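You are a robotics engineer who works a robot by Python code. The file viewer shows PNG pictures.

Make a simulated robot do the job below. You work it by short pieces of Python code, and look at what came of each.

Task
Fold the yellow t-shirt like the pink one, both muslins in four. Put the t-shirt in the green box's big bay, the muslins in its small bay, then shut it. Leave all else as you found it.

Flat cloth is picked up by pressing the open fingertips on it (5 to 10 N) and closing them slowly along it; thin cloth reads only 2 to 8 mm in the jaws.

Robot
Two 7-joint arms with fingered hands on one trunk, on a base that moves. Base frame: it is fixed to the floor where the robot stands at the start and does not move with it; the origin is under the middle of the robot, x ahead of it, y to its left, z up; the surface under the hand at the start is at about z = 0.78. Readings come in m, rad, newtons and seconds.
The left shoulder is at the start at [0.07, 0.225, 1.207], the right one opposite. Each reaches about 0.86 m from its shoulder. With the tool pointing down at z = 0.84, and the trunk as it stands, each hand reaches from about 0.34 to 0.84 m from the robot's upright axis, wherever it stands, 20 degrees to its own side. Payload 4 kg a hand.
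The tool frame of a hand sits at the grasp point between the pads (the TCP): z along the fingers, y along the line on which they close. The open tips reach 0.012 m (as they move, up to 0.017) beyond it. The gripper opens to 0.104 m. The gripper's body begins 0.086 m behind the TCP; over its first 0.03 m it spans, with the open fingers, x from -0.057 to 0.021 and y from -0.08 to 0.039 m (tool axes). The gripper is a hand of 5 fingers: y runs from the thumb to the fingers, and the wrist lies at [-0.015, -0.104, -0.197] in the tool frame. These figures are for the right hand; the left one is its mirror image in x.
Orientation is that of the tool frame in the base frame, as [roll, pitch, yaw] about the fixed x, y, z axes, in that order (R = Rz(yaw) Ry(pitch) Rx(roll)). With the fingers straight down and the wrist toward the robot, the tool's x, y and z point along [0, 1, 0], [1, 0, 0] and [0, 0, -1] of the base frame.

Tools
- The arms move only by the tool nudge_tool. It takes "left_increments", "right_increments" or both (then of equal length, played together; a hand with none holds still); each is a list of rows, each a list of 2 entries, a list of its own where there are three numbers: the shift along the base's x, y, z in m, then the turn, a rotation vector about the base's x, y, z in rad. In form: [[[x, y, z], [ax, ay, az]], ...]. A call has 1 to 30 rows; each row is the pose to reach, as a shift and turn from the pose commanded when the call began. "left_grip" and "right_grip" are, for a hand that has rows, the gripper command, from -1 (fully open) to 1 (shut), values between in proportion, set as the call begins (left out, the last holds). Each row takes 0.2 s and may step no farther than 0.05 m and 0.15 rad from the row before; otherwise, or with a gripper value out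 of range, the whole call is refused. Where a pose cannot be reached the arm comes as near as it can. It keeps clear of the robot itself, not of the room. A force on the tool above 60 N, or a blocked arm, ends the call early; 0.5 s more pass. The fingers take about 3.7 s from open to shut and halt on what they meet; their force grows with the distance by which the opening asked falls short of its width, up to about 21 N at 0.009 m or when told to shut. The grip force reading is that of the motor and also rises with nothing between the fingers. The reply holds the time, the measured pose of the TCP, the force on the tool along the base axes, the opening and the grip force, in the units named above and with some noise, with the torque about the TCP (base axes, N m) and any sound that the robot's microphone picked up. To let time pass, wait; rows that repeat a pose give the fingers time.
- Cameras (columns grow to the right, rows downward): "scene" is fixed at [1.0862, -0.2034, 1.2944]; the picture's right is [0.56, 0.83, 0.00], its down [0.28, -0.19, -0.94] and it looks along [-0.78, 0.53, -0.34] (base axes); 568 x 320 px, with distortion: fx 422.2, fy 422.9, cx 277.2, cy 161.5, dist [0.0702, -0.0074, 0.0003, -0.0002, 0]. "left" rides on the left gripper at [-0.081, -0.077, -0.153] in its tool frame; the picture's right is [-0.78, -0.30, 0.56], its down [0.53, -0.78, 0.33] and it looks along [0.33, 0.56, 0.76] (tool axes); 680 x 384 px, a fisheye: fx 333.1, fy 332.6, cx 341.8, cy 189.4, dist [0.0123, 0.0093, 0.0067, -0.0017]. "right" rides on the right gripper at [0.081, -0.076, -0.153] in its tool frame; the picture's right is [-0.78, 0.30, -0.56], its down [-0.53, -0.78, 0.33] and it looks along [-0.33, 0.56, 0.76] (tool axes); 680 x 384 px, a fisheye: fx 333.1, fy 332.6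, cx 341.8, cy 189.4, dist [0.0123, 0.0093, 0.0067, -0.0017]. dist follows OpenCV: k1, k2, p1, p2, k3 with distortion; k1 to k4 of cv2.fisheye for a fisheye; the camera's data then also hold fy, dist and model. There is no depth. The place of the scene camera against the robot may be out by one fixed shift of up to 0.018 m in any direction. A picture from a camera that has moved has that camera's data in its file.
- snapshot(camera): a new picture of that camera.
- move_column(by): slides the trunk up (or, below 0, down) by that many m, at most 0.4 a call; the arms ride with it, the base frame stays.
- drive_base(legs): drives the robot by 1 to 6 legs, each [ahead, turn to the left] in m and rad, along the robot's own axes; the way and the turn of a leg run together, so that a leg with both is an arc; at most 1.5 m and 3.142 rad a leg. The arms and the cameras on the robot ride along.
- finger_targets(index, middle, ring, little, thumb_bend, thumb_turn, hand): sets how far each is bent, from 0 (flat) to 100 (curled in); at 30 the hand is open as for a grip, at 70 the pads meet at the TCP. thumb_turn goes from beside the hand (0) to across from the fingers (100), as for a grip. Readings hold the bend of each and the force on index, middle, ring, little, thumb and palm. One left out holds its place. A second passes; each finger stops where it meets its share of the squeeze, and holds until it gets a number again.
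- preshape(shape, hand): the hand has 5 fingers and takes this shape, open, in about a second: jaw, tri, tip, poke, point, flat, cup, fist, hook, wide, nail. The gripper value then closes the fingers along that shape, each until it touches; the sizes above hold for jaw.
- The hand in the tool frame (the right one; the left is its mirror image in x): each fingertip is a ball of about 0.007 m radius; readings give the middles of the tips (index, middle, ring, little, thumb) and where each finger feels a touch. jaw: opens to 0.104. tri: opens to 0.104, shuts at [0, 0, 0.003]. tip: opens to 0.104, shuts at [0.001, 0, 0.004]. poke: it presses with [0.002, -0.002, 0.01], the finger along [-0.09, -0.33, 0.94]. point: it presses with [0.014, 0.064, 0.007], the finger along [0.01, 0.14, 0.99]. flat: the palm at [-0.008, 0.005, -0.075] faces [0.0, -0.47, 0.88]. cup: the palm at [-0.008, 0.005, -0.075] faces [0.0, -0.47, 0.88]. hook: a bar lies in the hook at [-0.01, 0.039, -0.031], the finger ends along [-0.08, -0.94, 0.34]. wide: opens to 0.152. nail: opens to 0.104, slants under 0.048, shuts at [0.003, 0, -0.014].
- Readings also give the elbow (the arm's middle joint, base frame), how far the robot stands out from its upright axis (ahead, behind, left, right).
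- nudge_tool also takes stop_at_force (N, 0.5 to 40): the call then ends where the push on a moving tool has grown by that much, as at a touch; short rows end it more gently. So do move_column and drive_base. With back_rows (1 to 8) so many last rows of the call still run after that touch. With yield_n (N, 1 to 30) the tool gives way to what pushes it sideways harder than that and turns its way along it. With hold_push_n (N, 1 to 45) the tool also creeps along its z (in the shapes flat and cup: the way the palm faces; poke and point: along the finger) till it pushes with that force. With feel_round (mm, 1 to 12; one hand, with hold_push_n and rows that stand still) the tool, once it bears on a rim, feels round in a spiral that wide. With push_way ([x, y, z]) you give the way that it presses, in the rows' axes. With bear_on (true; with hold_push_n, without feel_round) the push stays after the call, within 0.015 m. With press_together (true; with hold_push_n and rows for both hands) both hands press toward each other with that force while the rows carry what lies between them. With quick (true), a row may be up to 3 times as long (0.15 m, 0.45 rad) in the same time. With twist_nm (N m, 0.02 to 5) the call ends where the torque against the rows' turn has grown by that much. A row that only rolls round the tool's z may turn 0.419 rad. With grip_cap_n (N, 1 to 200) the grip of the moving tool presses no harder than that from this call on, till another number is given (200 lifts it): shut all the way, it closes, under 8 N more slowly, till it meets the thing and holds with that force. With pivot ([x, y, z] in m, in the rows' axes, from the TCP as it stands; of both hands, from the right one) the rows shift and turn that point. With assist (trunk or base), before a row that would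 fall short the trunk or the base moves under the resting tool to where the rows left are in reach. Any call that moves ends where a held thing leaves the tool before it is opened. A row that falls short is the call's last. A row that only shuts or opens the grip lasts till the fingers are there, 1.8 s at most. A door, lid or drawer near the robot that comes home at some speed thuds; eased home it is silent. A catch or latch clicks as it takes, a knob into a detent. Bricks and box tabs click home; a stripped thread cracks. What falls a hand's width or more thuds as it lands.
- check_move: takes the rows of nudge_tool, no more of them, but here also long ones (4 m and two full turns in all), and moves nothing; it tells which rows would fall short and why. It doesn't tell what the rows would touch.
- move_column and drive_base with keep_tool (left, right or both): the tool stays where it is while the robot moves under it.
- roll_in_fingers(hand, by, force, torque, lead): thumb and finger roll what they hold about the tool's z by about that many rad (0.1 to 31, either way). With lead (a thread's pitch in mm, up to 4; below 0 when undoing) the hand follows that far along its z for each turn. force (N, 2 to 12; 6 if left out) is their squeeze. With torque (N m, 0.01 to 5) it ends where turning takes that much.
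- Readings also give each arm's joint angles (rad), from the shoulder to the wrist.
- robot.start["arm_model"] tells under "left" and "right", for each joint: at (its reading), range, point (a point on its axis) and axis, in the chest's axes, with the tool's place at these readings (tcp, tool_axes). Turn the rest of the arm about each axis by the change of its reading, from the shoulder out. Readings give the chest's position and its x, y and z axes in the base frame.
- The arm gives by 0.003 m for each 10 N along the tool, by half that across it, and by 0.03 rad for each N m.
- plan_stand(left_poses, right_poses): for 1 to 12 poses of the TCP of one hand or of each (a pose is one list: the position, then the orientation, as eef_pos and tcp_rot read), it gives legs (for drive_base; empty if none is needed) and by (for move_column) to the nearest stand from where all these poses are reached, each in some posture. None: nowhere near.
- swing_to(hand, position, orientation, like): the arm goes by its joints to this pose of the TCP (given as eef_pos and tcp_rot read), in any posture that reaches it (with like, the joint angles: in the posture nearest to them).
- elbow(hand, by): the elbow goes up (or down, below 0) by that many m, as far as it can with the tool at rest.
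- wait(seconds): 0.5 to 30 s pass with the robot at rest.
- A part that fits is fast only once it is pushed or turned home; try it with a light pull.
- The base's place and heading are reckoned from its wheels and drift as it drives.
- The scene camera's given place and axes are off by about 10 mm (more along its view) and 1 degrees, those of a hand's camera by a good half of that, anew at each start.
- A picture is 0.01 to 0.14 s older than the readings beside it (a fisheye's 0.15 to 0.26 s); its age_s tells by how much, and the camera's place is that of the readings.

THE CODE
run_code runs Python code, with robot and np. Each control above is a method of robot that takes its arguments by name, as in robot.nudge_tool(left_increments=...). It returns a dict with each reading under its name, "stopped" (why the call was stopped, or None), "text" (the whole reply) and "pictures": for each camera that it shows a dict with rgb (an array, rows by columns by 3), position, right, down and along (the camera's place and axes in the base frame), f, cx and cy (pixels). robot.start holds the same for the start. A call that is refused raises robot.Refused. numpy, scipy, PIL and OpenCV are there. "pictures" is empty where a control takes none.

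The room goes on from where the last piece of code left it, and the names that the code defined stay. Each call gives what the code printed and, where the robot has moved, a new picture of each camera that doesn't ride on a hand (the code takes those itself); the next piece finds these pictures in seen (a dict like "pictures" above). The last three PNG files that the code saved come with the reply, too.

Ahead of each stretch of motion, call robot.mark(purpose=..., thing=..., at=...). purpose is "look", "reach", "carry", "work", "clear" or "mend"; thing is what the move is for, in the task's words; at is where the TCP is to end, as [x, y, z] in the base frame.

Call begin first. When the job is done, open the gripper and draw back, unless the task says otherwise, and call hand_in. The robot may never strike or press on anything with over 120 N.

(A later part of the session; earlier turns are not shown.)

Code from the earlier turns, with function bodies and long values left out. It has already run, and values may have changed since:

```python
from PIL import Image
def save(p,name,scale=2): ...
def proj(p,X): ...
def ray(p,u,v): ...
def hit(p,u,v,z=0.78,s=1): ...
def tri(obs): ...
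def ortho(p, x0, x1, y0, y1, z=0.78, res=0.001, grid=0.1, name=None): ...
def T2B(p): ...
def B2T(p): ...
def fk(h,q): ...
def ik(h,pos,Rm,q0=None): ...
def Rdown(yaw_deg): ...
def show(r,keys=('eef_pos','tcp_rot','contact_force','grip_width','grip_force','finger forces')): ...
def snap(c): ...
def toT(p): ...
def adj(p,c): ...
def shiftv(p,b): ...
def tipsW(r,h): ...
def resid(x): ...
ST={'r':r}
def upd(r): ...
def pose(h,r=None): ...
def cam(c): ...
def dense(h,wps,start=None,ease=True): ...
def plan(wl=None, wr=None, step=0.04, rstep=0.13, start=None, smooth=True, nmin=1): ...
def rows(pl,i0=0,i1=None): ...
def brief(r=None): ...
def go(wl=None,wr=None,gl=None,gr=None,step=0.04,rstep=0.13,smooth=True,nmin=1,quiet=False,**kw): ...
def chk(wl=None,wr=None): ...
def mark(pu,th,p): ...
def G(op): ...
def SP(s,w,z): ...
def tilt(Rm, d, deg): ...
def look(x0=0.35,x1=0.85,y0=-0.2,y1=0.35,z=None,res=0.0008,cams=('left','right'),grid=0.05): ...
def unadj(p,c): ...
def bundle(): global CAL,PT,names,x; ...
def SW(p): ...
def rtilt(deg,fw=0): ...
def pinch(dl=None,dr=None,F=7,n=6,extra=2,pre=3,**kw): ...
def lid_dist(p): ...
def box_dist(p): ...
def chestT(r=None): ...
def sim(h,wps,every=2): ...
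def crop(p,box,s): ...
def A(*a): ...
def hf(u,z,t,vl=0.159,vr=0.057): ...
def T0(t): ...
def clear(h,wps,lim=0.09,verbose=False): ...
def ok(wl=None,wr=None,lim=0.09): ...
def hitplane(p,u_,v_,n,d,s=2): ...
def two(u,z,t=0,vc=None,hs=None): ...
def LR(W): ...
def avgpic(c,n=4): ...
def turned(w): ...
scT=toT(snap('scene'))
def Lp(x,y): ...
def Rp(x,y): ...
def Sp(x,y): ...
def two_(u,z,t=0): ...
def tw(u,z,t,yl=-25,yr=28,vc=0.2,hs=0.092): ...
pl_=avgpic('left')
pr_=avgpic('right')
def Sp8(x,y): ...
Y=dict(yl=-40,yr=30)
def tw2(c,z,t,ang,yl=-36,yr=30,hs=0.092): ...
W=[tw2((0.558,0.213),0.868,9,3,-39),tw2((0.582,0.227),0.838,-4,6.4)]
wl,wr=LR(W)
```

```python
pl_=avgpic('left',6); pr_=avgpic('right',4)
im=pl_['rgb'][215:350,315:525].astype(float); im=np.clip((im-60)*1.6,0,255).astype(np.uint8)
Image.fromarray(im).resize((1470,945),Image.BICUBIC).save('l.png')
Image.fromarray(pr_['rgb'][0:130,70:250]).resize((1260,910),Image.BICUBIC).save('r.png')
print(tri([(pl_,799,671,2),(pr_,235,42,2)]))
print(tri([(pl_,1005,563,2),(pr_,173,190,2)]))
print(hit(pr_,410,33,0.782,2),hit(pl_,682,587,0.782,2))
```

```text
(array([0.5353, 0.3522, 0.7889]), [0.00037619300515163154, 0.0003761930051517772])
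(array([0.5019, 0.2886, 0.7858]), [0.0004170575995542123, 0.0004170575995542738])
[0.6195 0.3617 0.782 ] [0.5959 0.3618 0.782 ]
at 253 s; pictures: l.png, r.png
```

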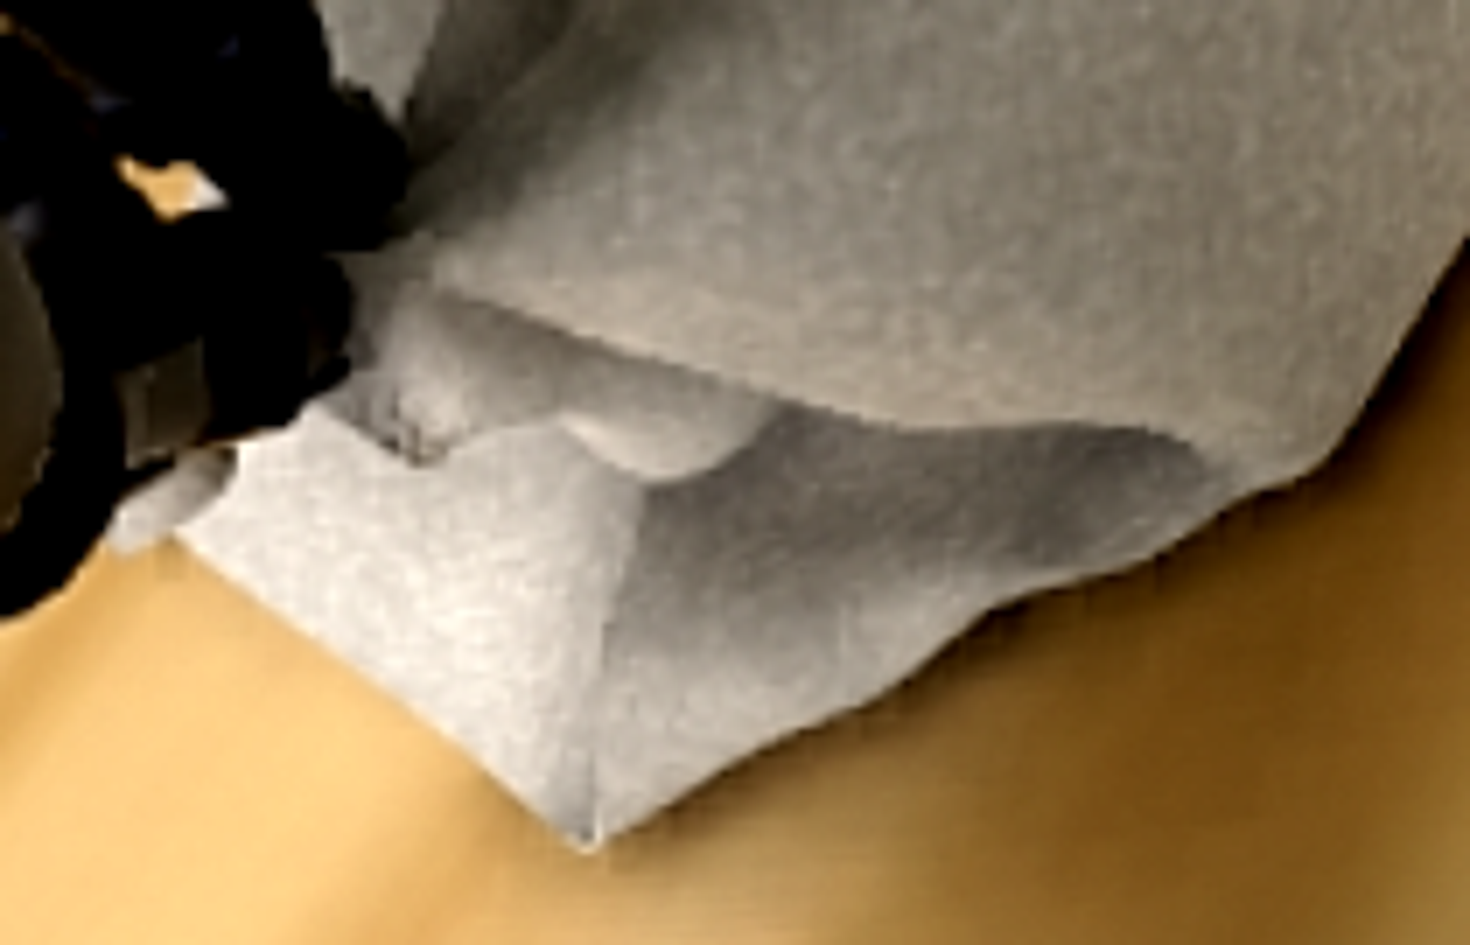

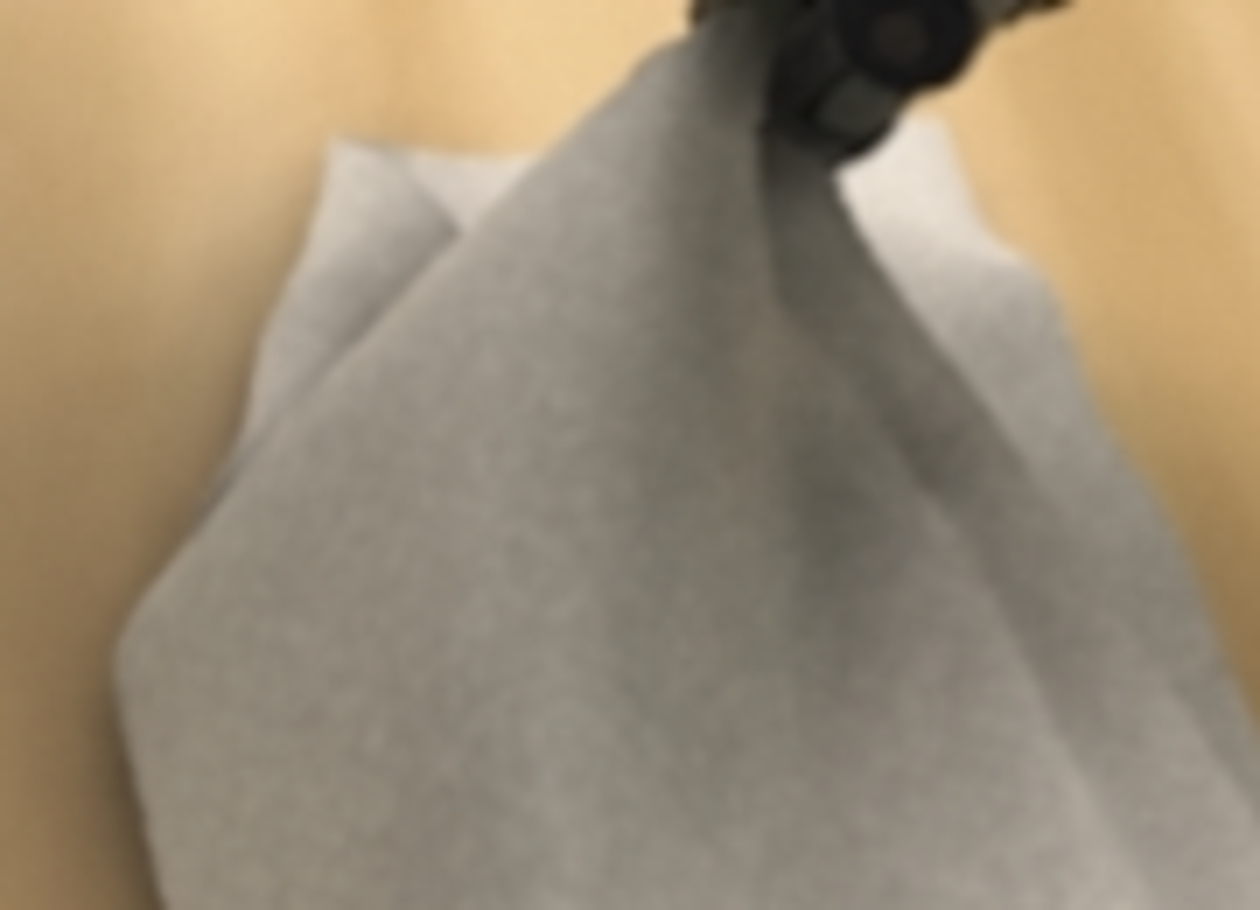

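```python
W=[tw2((0.55,0.221),0.885,8,6.4),tw2((0.50,0.214),0.89,20,6.4),tw2((0.455,0.21),0.862,30,6.4),tw2((0.428,0.207),0.832,35,6.4)]
wl,wr=LR(W)
if ok(wl,wr):
    mark('mend','white muslin',W[-1][0][0])
    r=go(wl,wr,step=0.02)
    ps=look(0.36,0.68,0.04,0.40,z=0.783,res=0.0006)
```

```text
reach ok
clearance lid 0.209 box 0.221 elbow end [ 0.49 -0.25  1.11]
t 256.1 stopped None chest z 1.2076
  left p [0.4178 0.2988 0.8318] y [ 0.72 -0.51 -0.47] z [-0.57 -0.06 -0.82] F [0.2 0.1 2.6] w 0.0 gf 21.1 ff [0.0, 0.1, 0.0, 0.1, 0.0, 0.0] elb [0.31 0.63 1.15]
  right p [0.4386 0.1151 0.8316] y [ 0.65  0.57 -0.5 ] z [-0.57 -0.07 -0.82] F [-1.7 -1.1  0.5] w 0.0 gf 21.3 ff [0.0, 0.0, 0.0, 0.0, 0.0, 0.0] elb [ 0.5  -0.25  1.11]
   ["left joints allow a turn about the tool's z of: [3.491, -2.269]", "right joints allow a turn about the tool's z of: [2.618, -3.491]"]
at 256 s; pictures: scene, l.png, r.png, o.png
```

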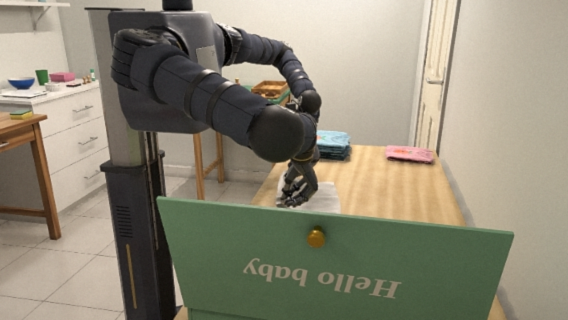

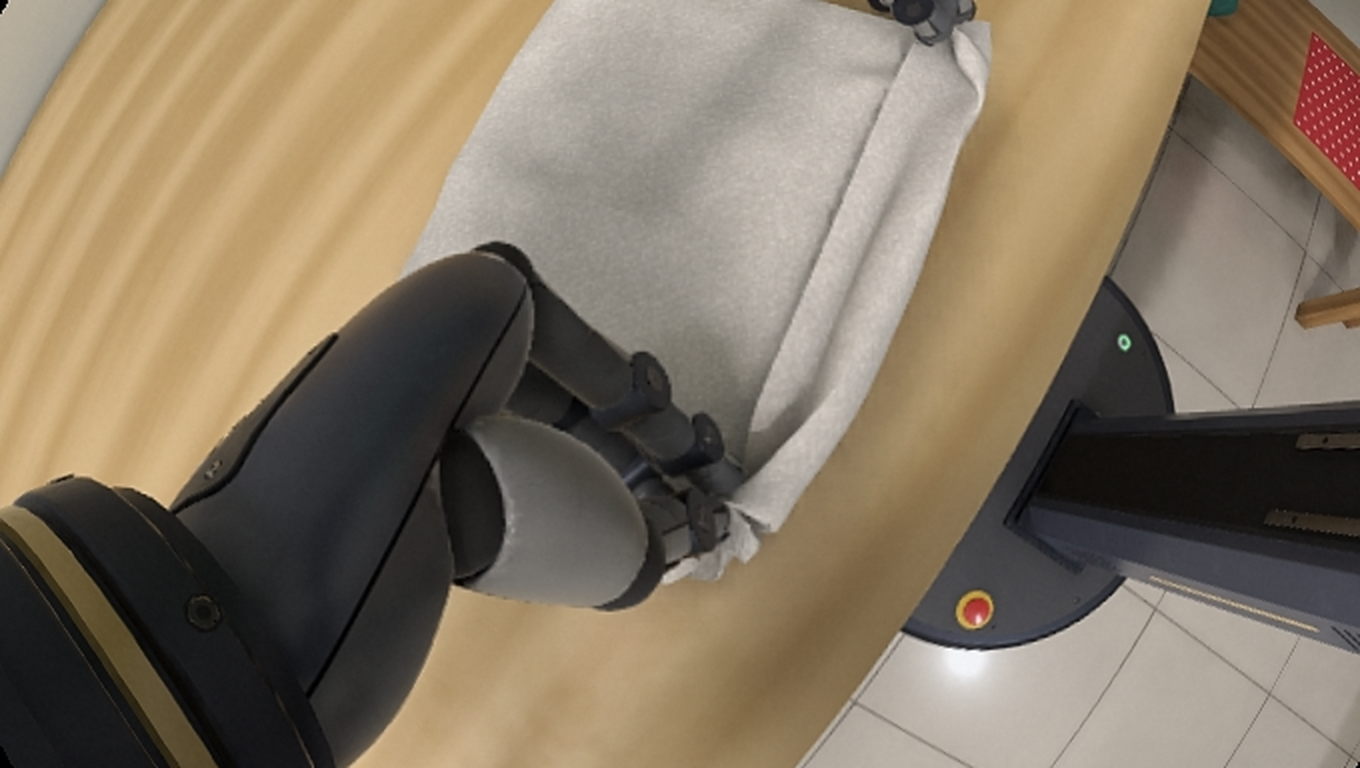

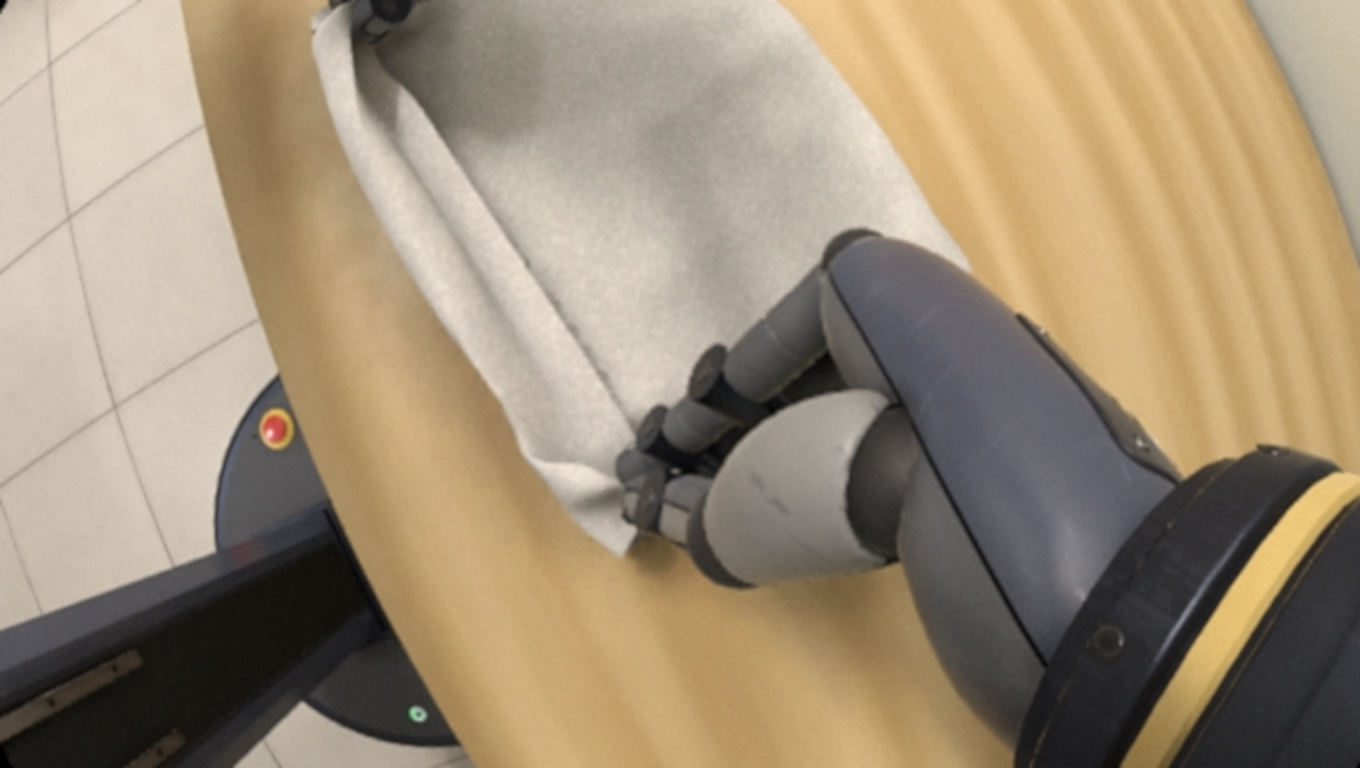

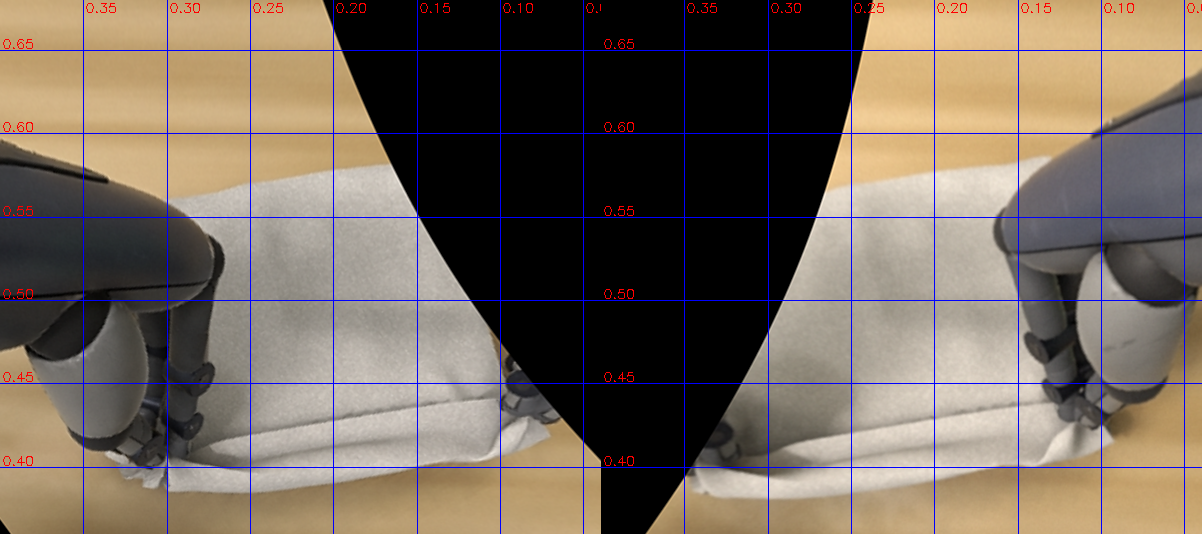

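```python
sc=np.mean([snap('scene')['rgb'].astype(float) for _ in range(8)],0).astype(np.uint8)
Image.fromarray(sc[160:220,265:355]).resize((1350,900),Image.BICUBIC).save('s.png')
pl_=avgpic('left',6)
im=pl_['rgb'][220:320,300:430].astype(float); im=np.clip((im-30)*1.3,0,255).astype(np.uint8)
Image.fromarray(im).resize((1300,1000),Image.BICUBIC).save('l.png')
for q in [A(0.555,0.35,0.782),A(0.5,0.343,0.782),A(0.45,0.337,0.782),A(0.575,0.22,0.782)]:
    print(q,(np.ravel(proj(scT,q[None]))-[265,160])*15)
```

```text
[0.555 0.35  0.782] [1039.0122  318.1634]
[0.5   0.343 0.782] [773.2341 307.5917]
[0.45  0.337 0.782] [534.1195 297.4877]
[0.575 0.22  0.782] [1074.403  584.563]
at 256 s; pictures: s.png, l.png
```

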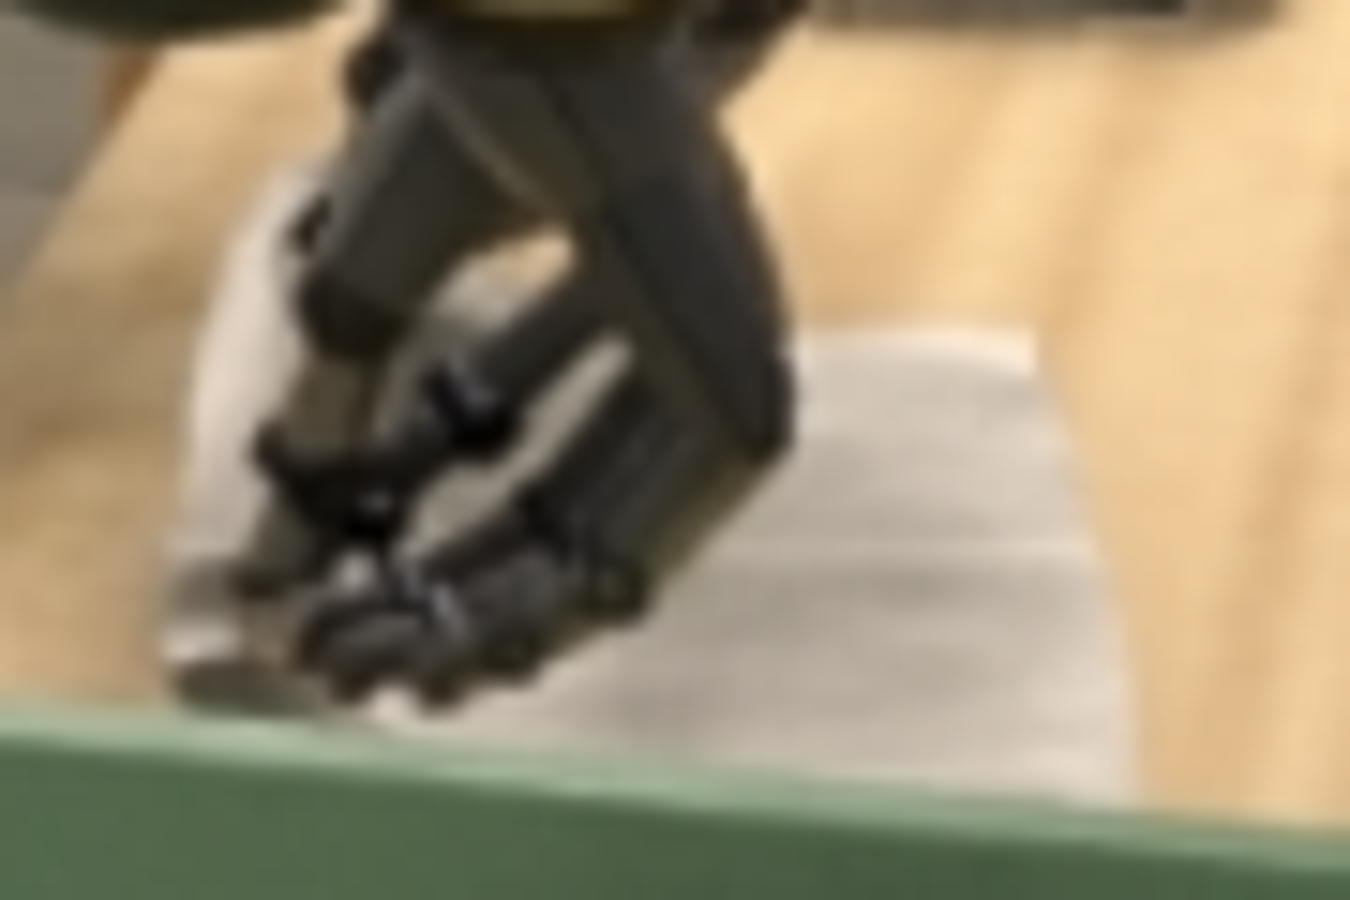

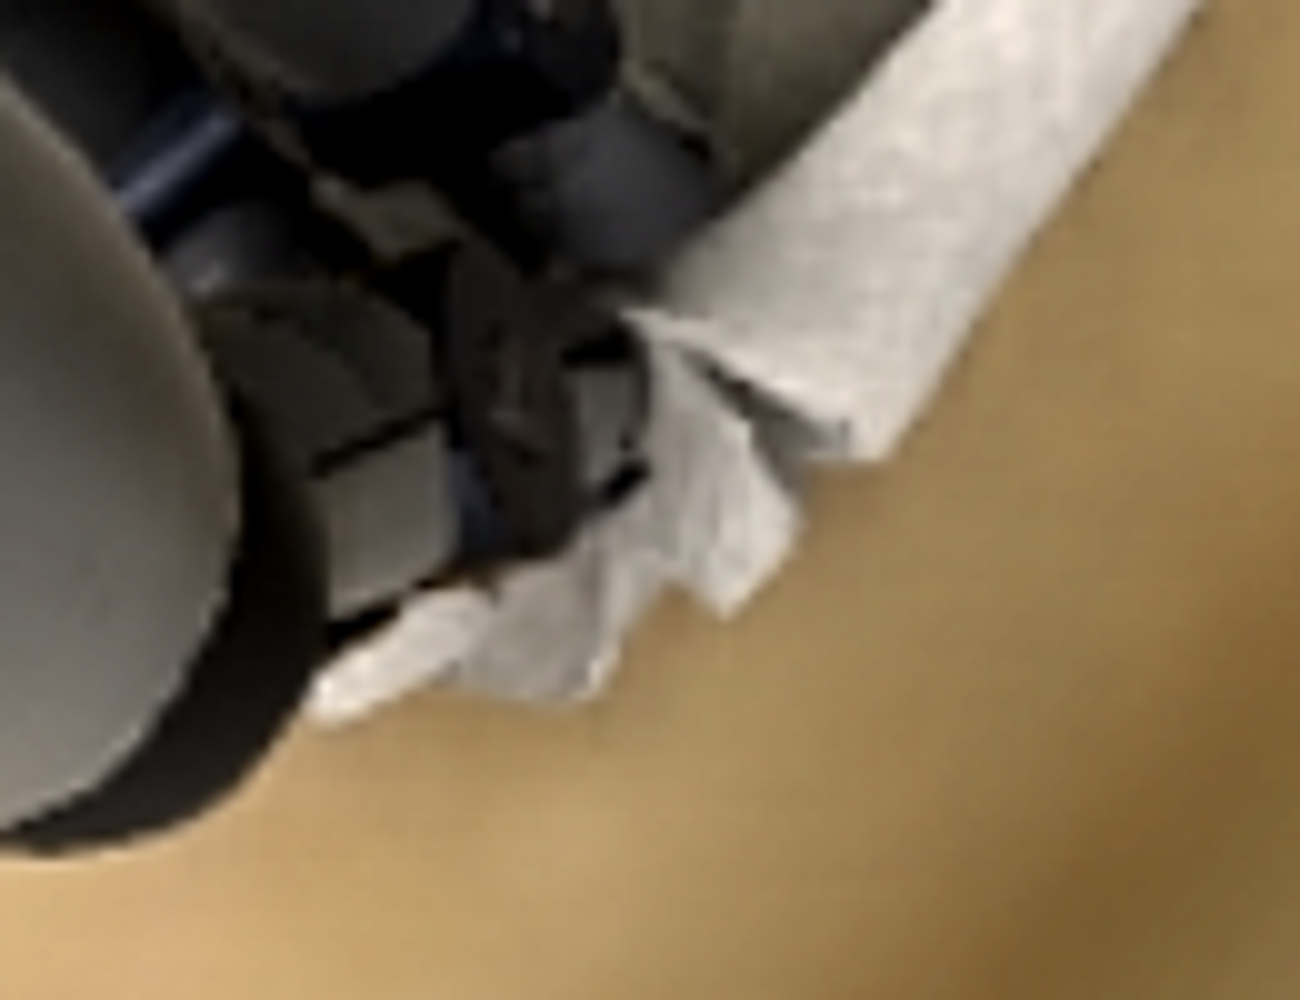

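```python
W=[tw2((0.458,0.209),0.842,22,7.5),tw2((0.495,0.214),0.843,8,8.5),tw2((0.53,0.219),0.828,-4,8.5)]
wl,wr=LR(W)
if ok(wl,wr):
    mark('work','white muslin',A(0.536,0.313,0.802))
    r=go(wl,wr,step=0.015)
    ps=look(0.40,0.68,0.05,0.41,z=0.783,res=0.0006)
```

```text
reach ok
clearance lid 0.202 box 0.205 elbow end [ 0.49 -0.25  1.1 ]
t 258.0 stopped None chest z 1.2082
  left p [0.5164 0.31   0.8282] y [ 0.88 -0.47  0.06] z [ 0.07  0.01 -1.  ] F [-0.9 -1.9  1.6] w 0.0 gf 20.9 ff [0.1, 0.0, 0.0, 0.0, 0.0, 0.0] elb [0.3  0.63 1.14]
  right p [0.544  0.1282 0.8276] y [0.78 0.62 0.06] z [ 0.07  0.01 -1.  ] F [-1.   0.2  1.8] w 0.0 gf 21.0 ff [0.0, 0.0, 0.0, 0.0, 0.0, 0.0] elb [ 0.49 -0.25  1.1 ]
   ["left joints allow a turn about the tool's z of: [0.524, -1.92]", "right joints allow a turn about the tool's z of: [1.92, -1.047]"]
at 258 s; pictures: scene, l.png, r.png, o.png
```

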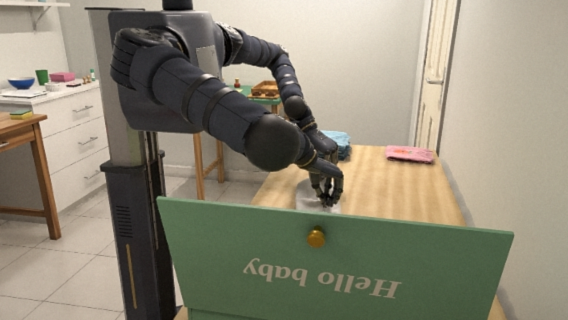

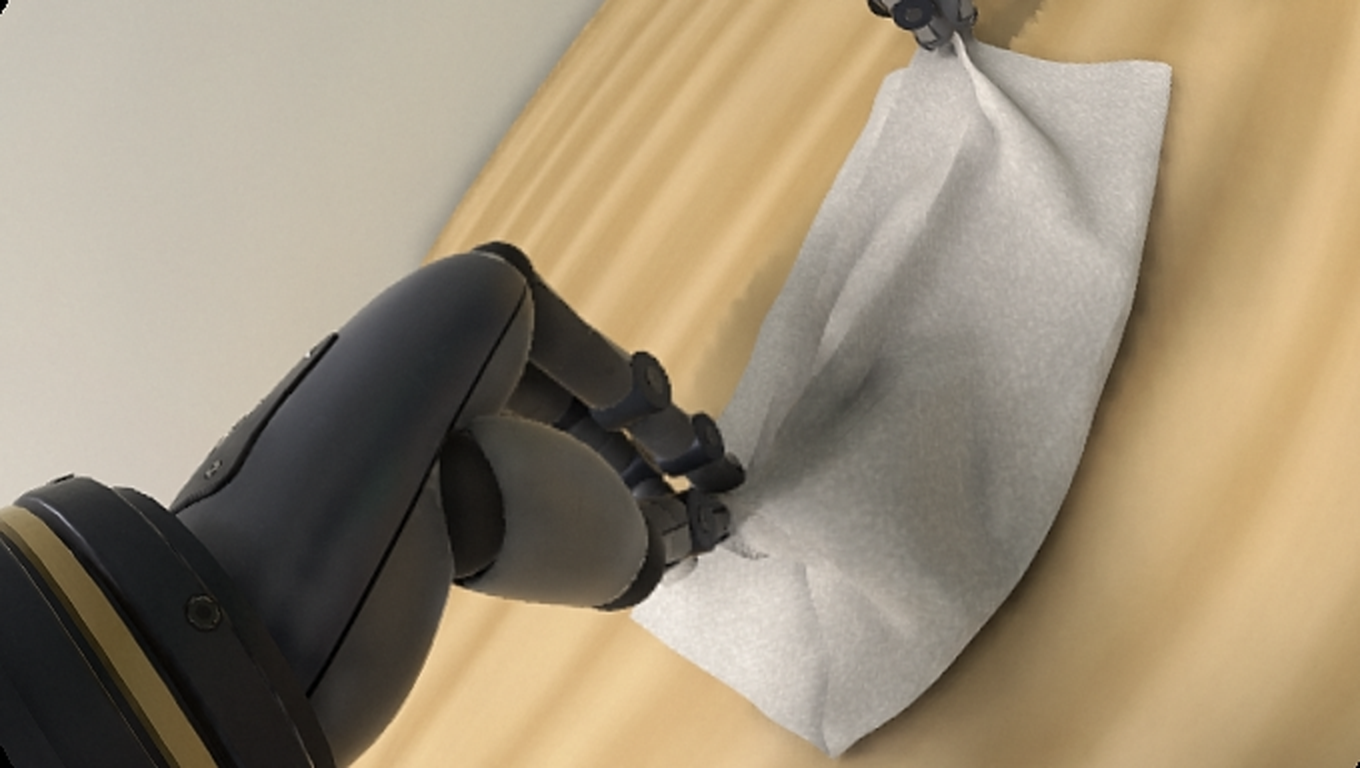

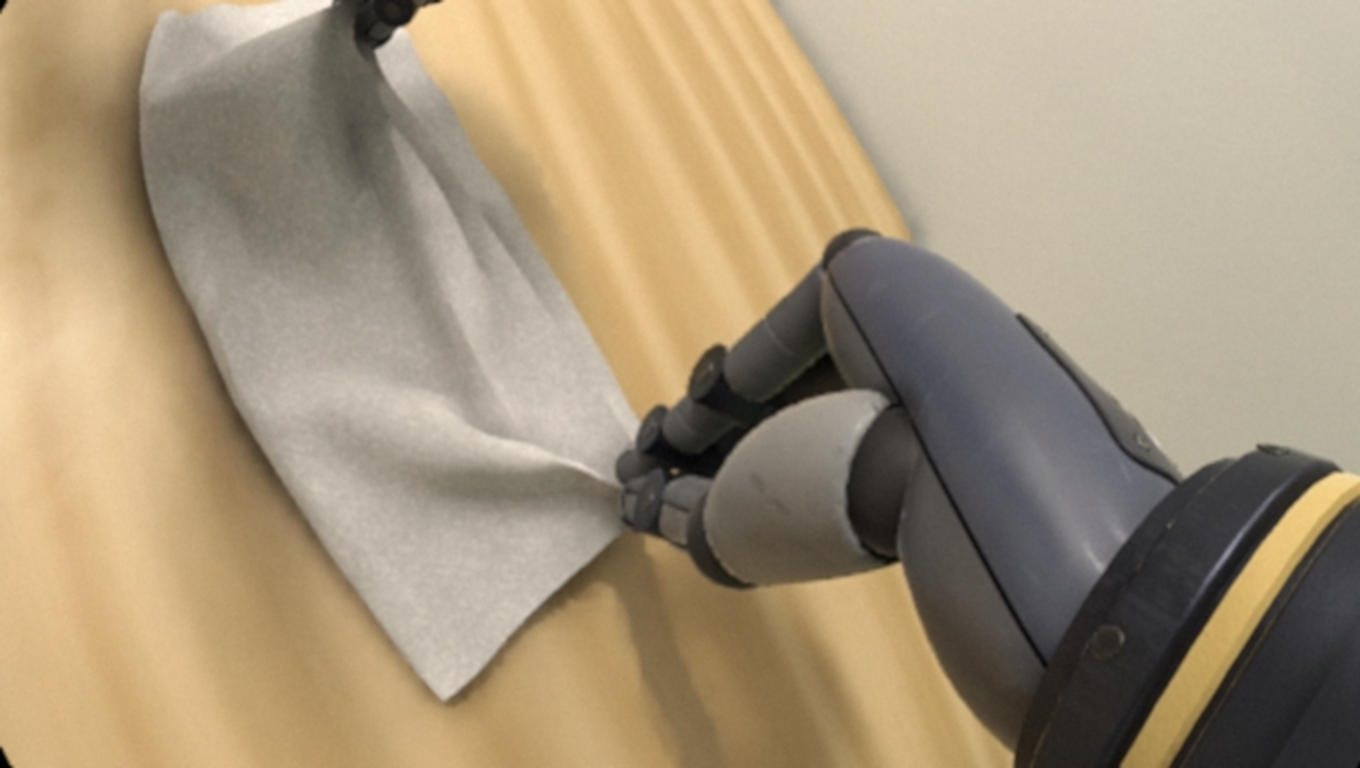

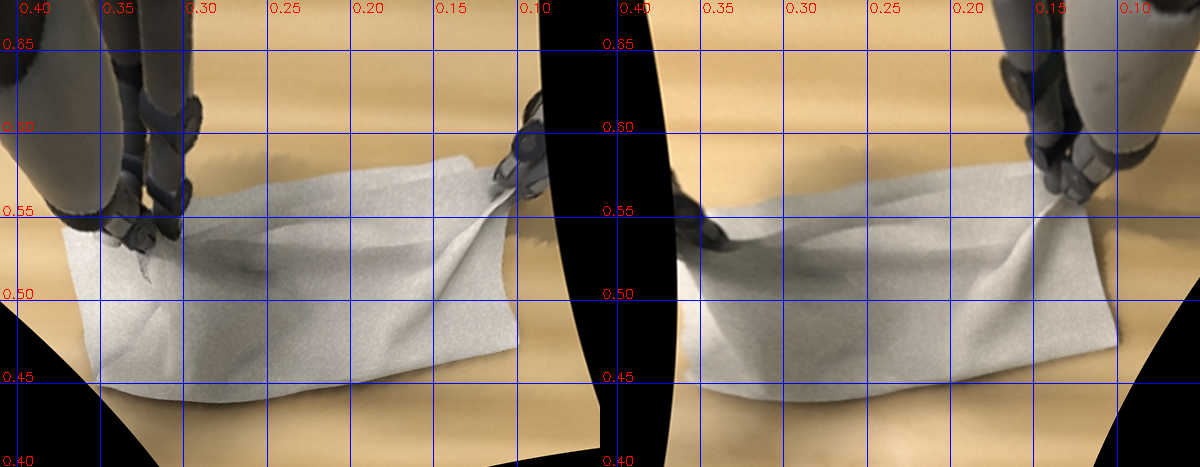

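```python
W=[tw2((0.539,0.236),0.82,-6,9.5),tw2((0.544,0.244),0.803,-6,9.8)]
wl,wr=LR(W)
if ok(wl,wr):
    r=go(wl,wr,step=0.01)
    ps=look(0.40,0.68,0.05,0.41,z=0.785,res=0.0006)
```

```text
reach ok
clearance lid 0.203 box 0.192 elbow end [ 0.49 -0.22  1.08]
t 259.5 stopped None chest z 1.2075
  left p [0.5284 0.3347 0.8032] y [ 0.89 -0.44  0.08] z [ 0.1   0.02 -0.99] F [ 0.5 -1.3  1.6] w 0.0 gf 20.6 ff [0.0, 0.1, 0.1, 0.0, 0.1, 0.0] elb [0.29 0.63 1.14]
  right p [0.5598 0.153  0.803 ] y [0.76 0.64 0.09] z [ 0.1   0.01 -0.99] F [-0.5 -1.   0.7] w 0.0 gf 20.8 ff [0.1, 0.0, 0.0, 0.1, 0.0, 0.1] elb [ 0.49 -0.22  1.08]
   ["left joints allow a turn about the tool's z of: [0.524, -1.92]", "right joints allow a turn about the tool's z of: [2.094, -1.047]"]
at 260 s; pictures: scene, l.png, r.png, o.png
```

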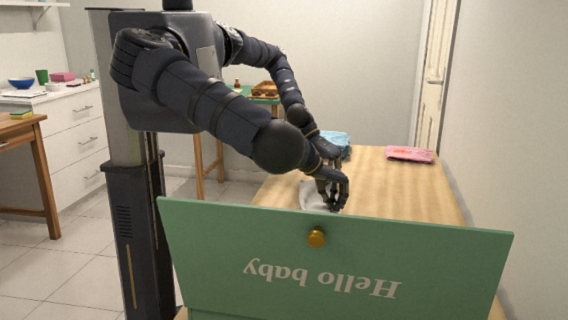

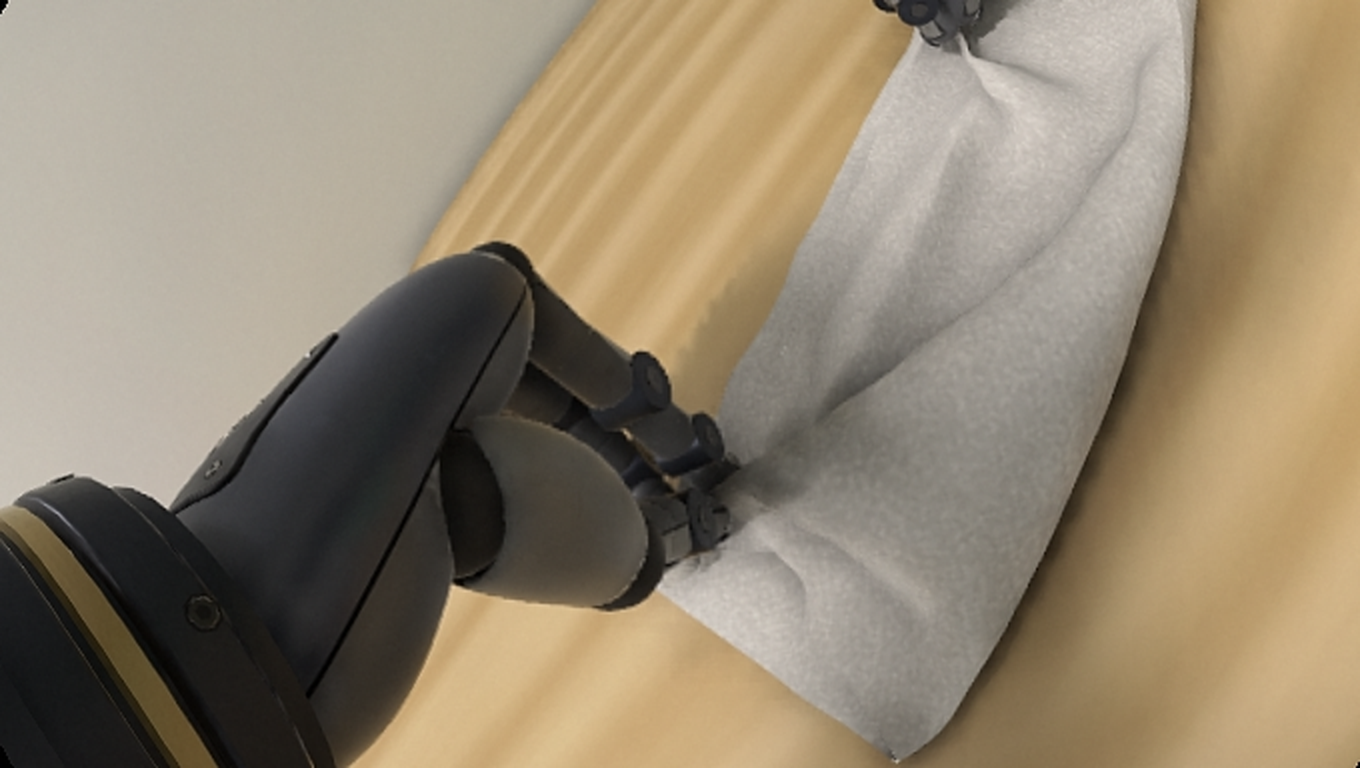

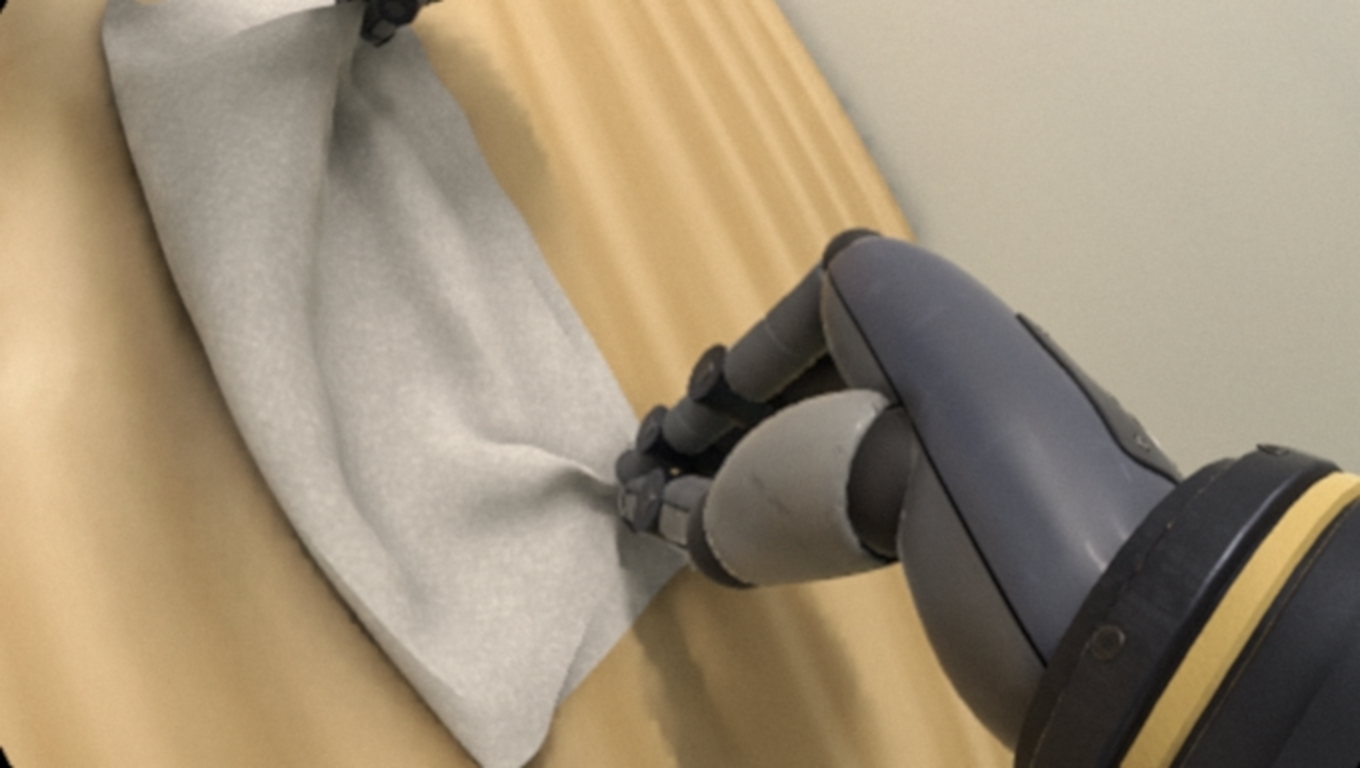

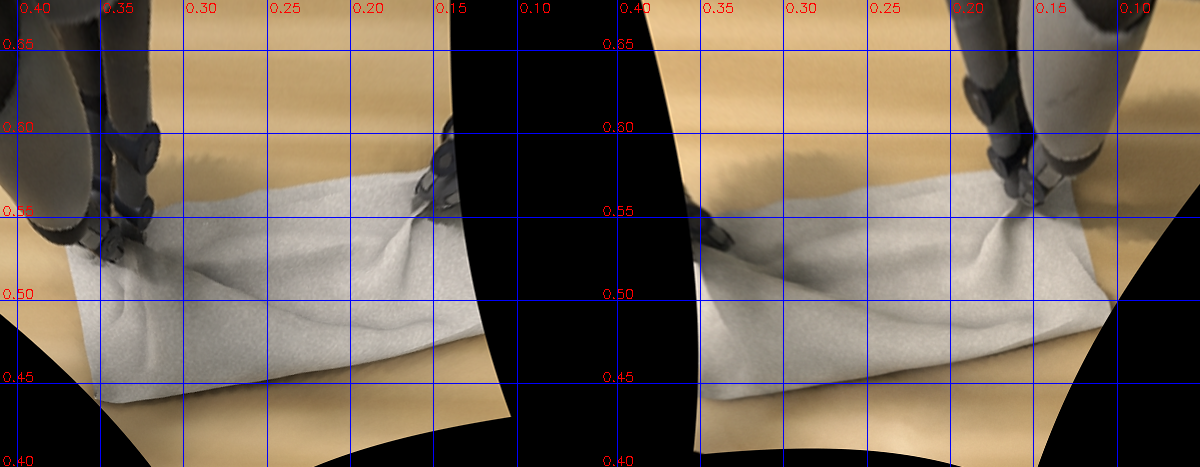

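```python
wl,wr=LR([tw2((0.55,0.2445),0.80,-5,8.8)])
r=go(wl,wr,step=0.004,quiet=True)
mark('clear','white muslin',A(0.55,0.44,0.93))
r=go(wl,wr,gl=G(0.03),gr=G(0.03),nmin=5,quiet=True)
pL,RmL=pose('left'); pR,RmR=pose('right')
wl=[(pL+A(0,0.004,0.035),RmL),(A(0.54,0.39,0.895),Rdown(-45)),(A(0.54,0.43,0.93),Rdown(-55))]
wr=[(pR+A(0,-0.004,0.035),RmR),(A(0.555,0.175,0.885),Rdown(65)),(A(0.535,0.215,0.90),Rdown(90))]
if ok(wl,wr):
    r=go(wl,wr,gr=G(0.038),step=0.025)
    ps=look(0.40,0.68,0.05,0.41,z=0.785,res=0.0006)
```

```text
reach ok
clearance lid 0.224 box 0.193 elbow end [ 0.53 -0.18  1.19]
t 264.2 stopped None chest z 1.205
  left p [0.5397 0.4303 0.9295] y [ 0.58 -0.82  0.  ] z [-0.   -0.01 -1.  ] F [-0.3 -2.3  0. ] w 0.0304 gf 0.1 ff [0.0, 0.0, 0.1, 0.0, 0.1, 0.0] elb [0.22 0.65 1.2 ]
  right p [0.536  0.2153 0.8996] y [0.01 1.   0.  ] z [ 0.  0. -1.] F [-0.6 -0.8  0.4] w 0.0378 gf 0.0 ff [0.0, 0.0, 0.0, 0.0, 0.0, 0.0] elb [ 0.53 -0.17  1.22]
   ["left joints allow a turn about the tool's z of: [2.967, -2.793]", "right joints allow a turn about the tool's z of: [0.0, 0.0]"]
at 264 s; pictures: scene, l.png, r.png, o.png
```

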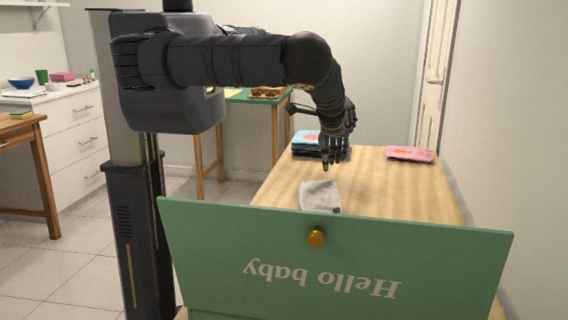

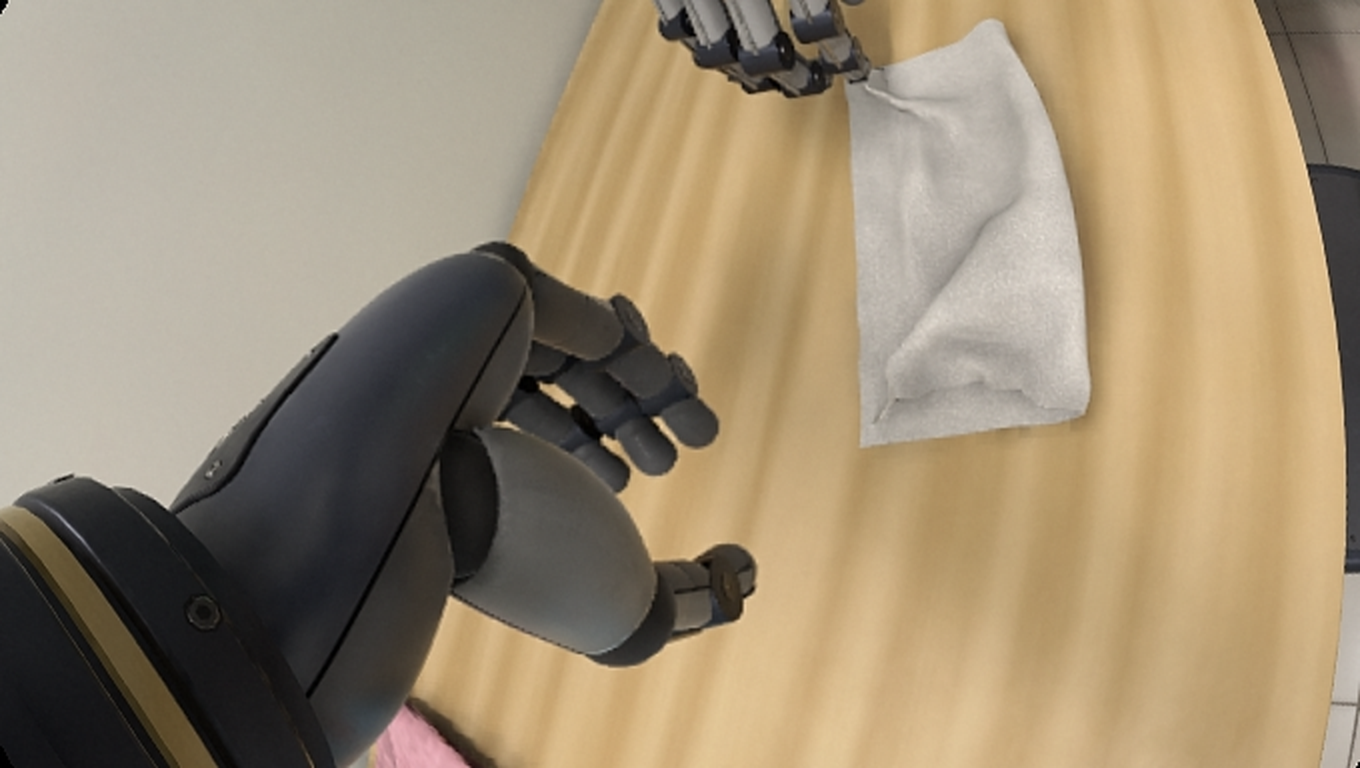

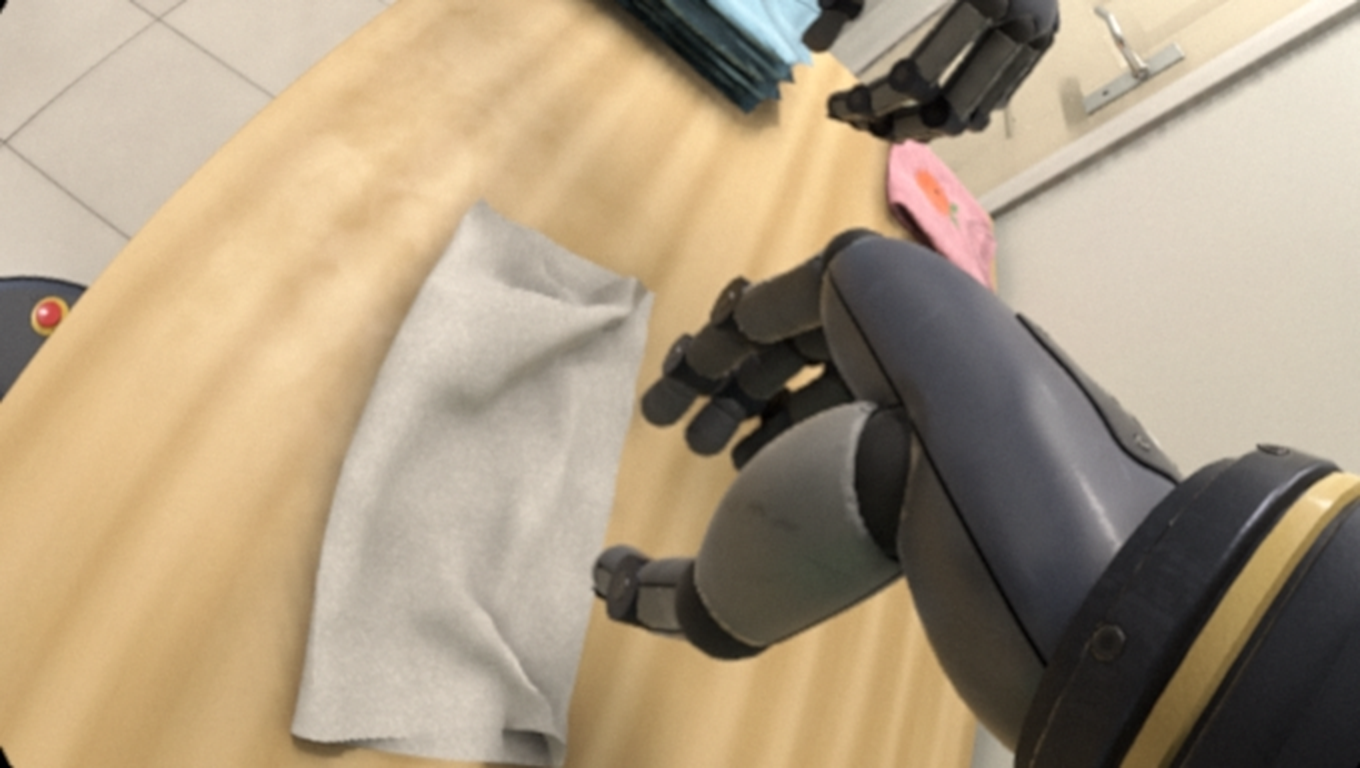

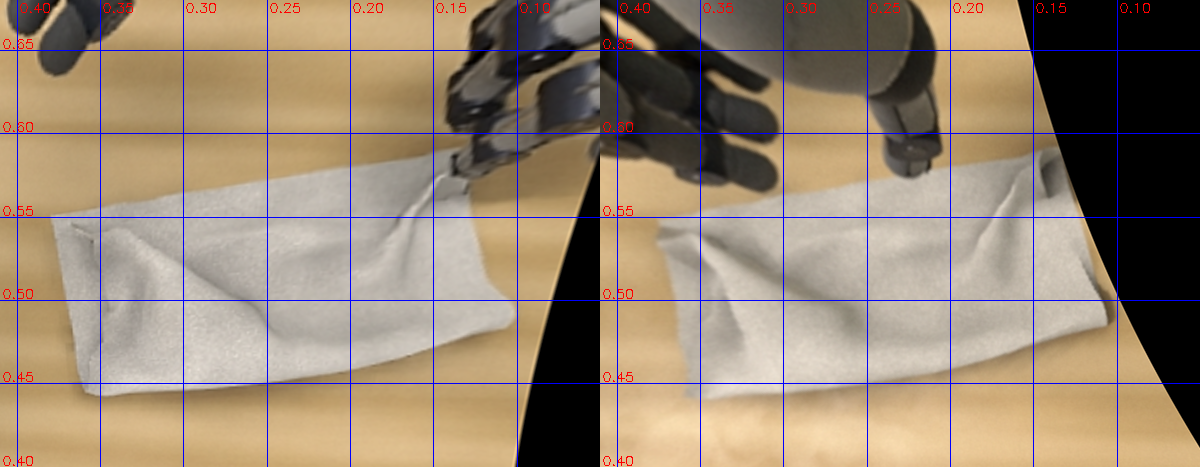

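```python
print(ST['r']['right_joint angles'])
print([ (j['range']) for j in robot.start['arm_model']['right']['joints']] if 'joints' in robot.start['arm_model']['right'] else robot.start['arm_model']['right'].keys())
for yw in (99,96,93):
    Wp=[(A(0.515,0.236,0.85),Rdown((90+yw)/2)),(A(0.509,0.2425,0.815),Rdown(yw)),(A(0.509,0.2425,0.798),Rdown(yw))]
    print(yw,ok(None,Wp))
```

```text
[1.644, 0.195, -1.99, 1.773, 1.553, -0.511, 0.007]
dict_keys(['at', 'range', 'point', 'axis', 'slides', 'tcp', 'tool_axes'])
reach ok
clearance lid 0.322 box 0.263 elbow end [ 0.53 -0.13  1.14]
99 True
reach ok
clearance lid 0.322 box 0.267 elbow end [ 0.53 -0.13  1.15]
96 True
reach ok
clearance lid 0.322 box 0.267 elbow end [ 0.53 -0.13  1.15]
93 True
at 264 s; pictures: scene
```

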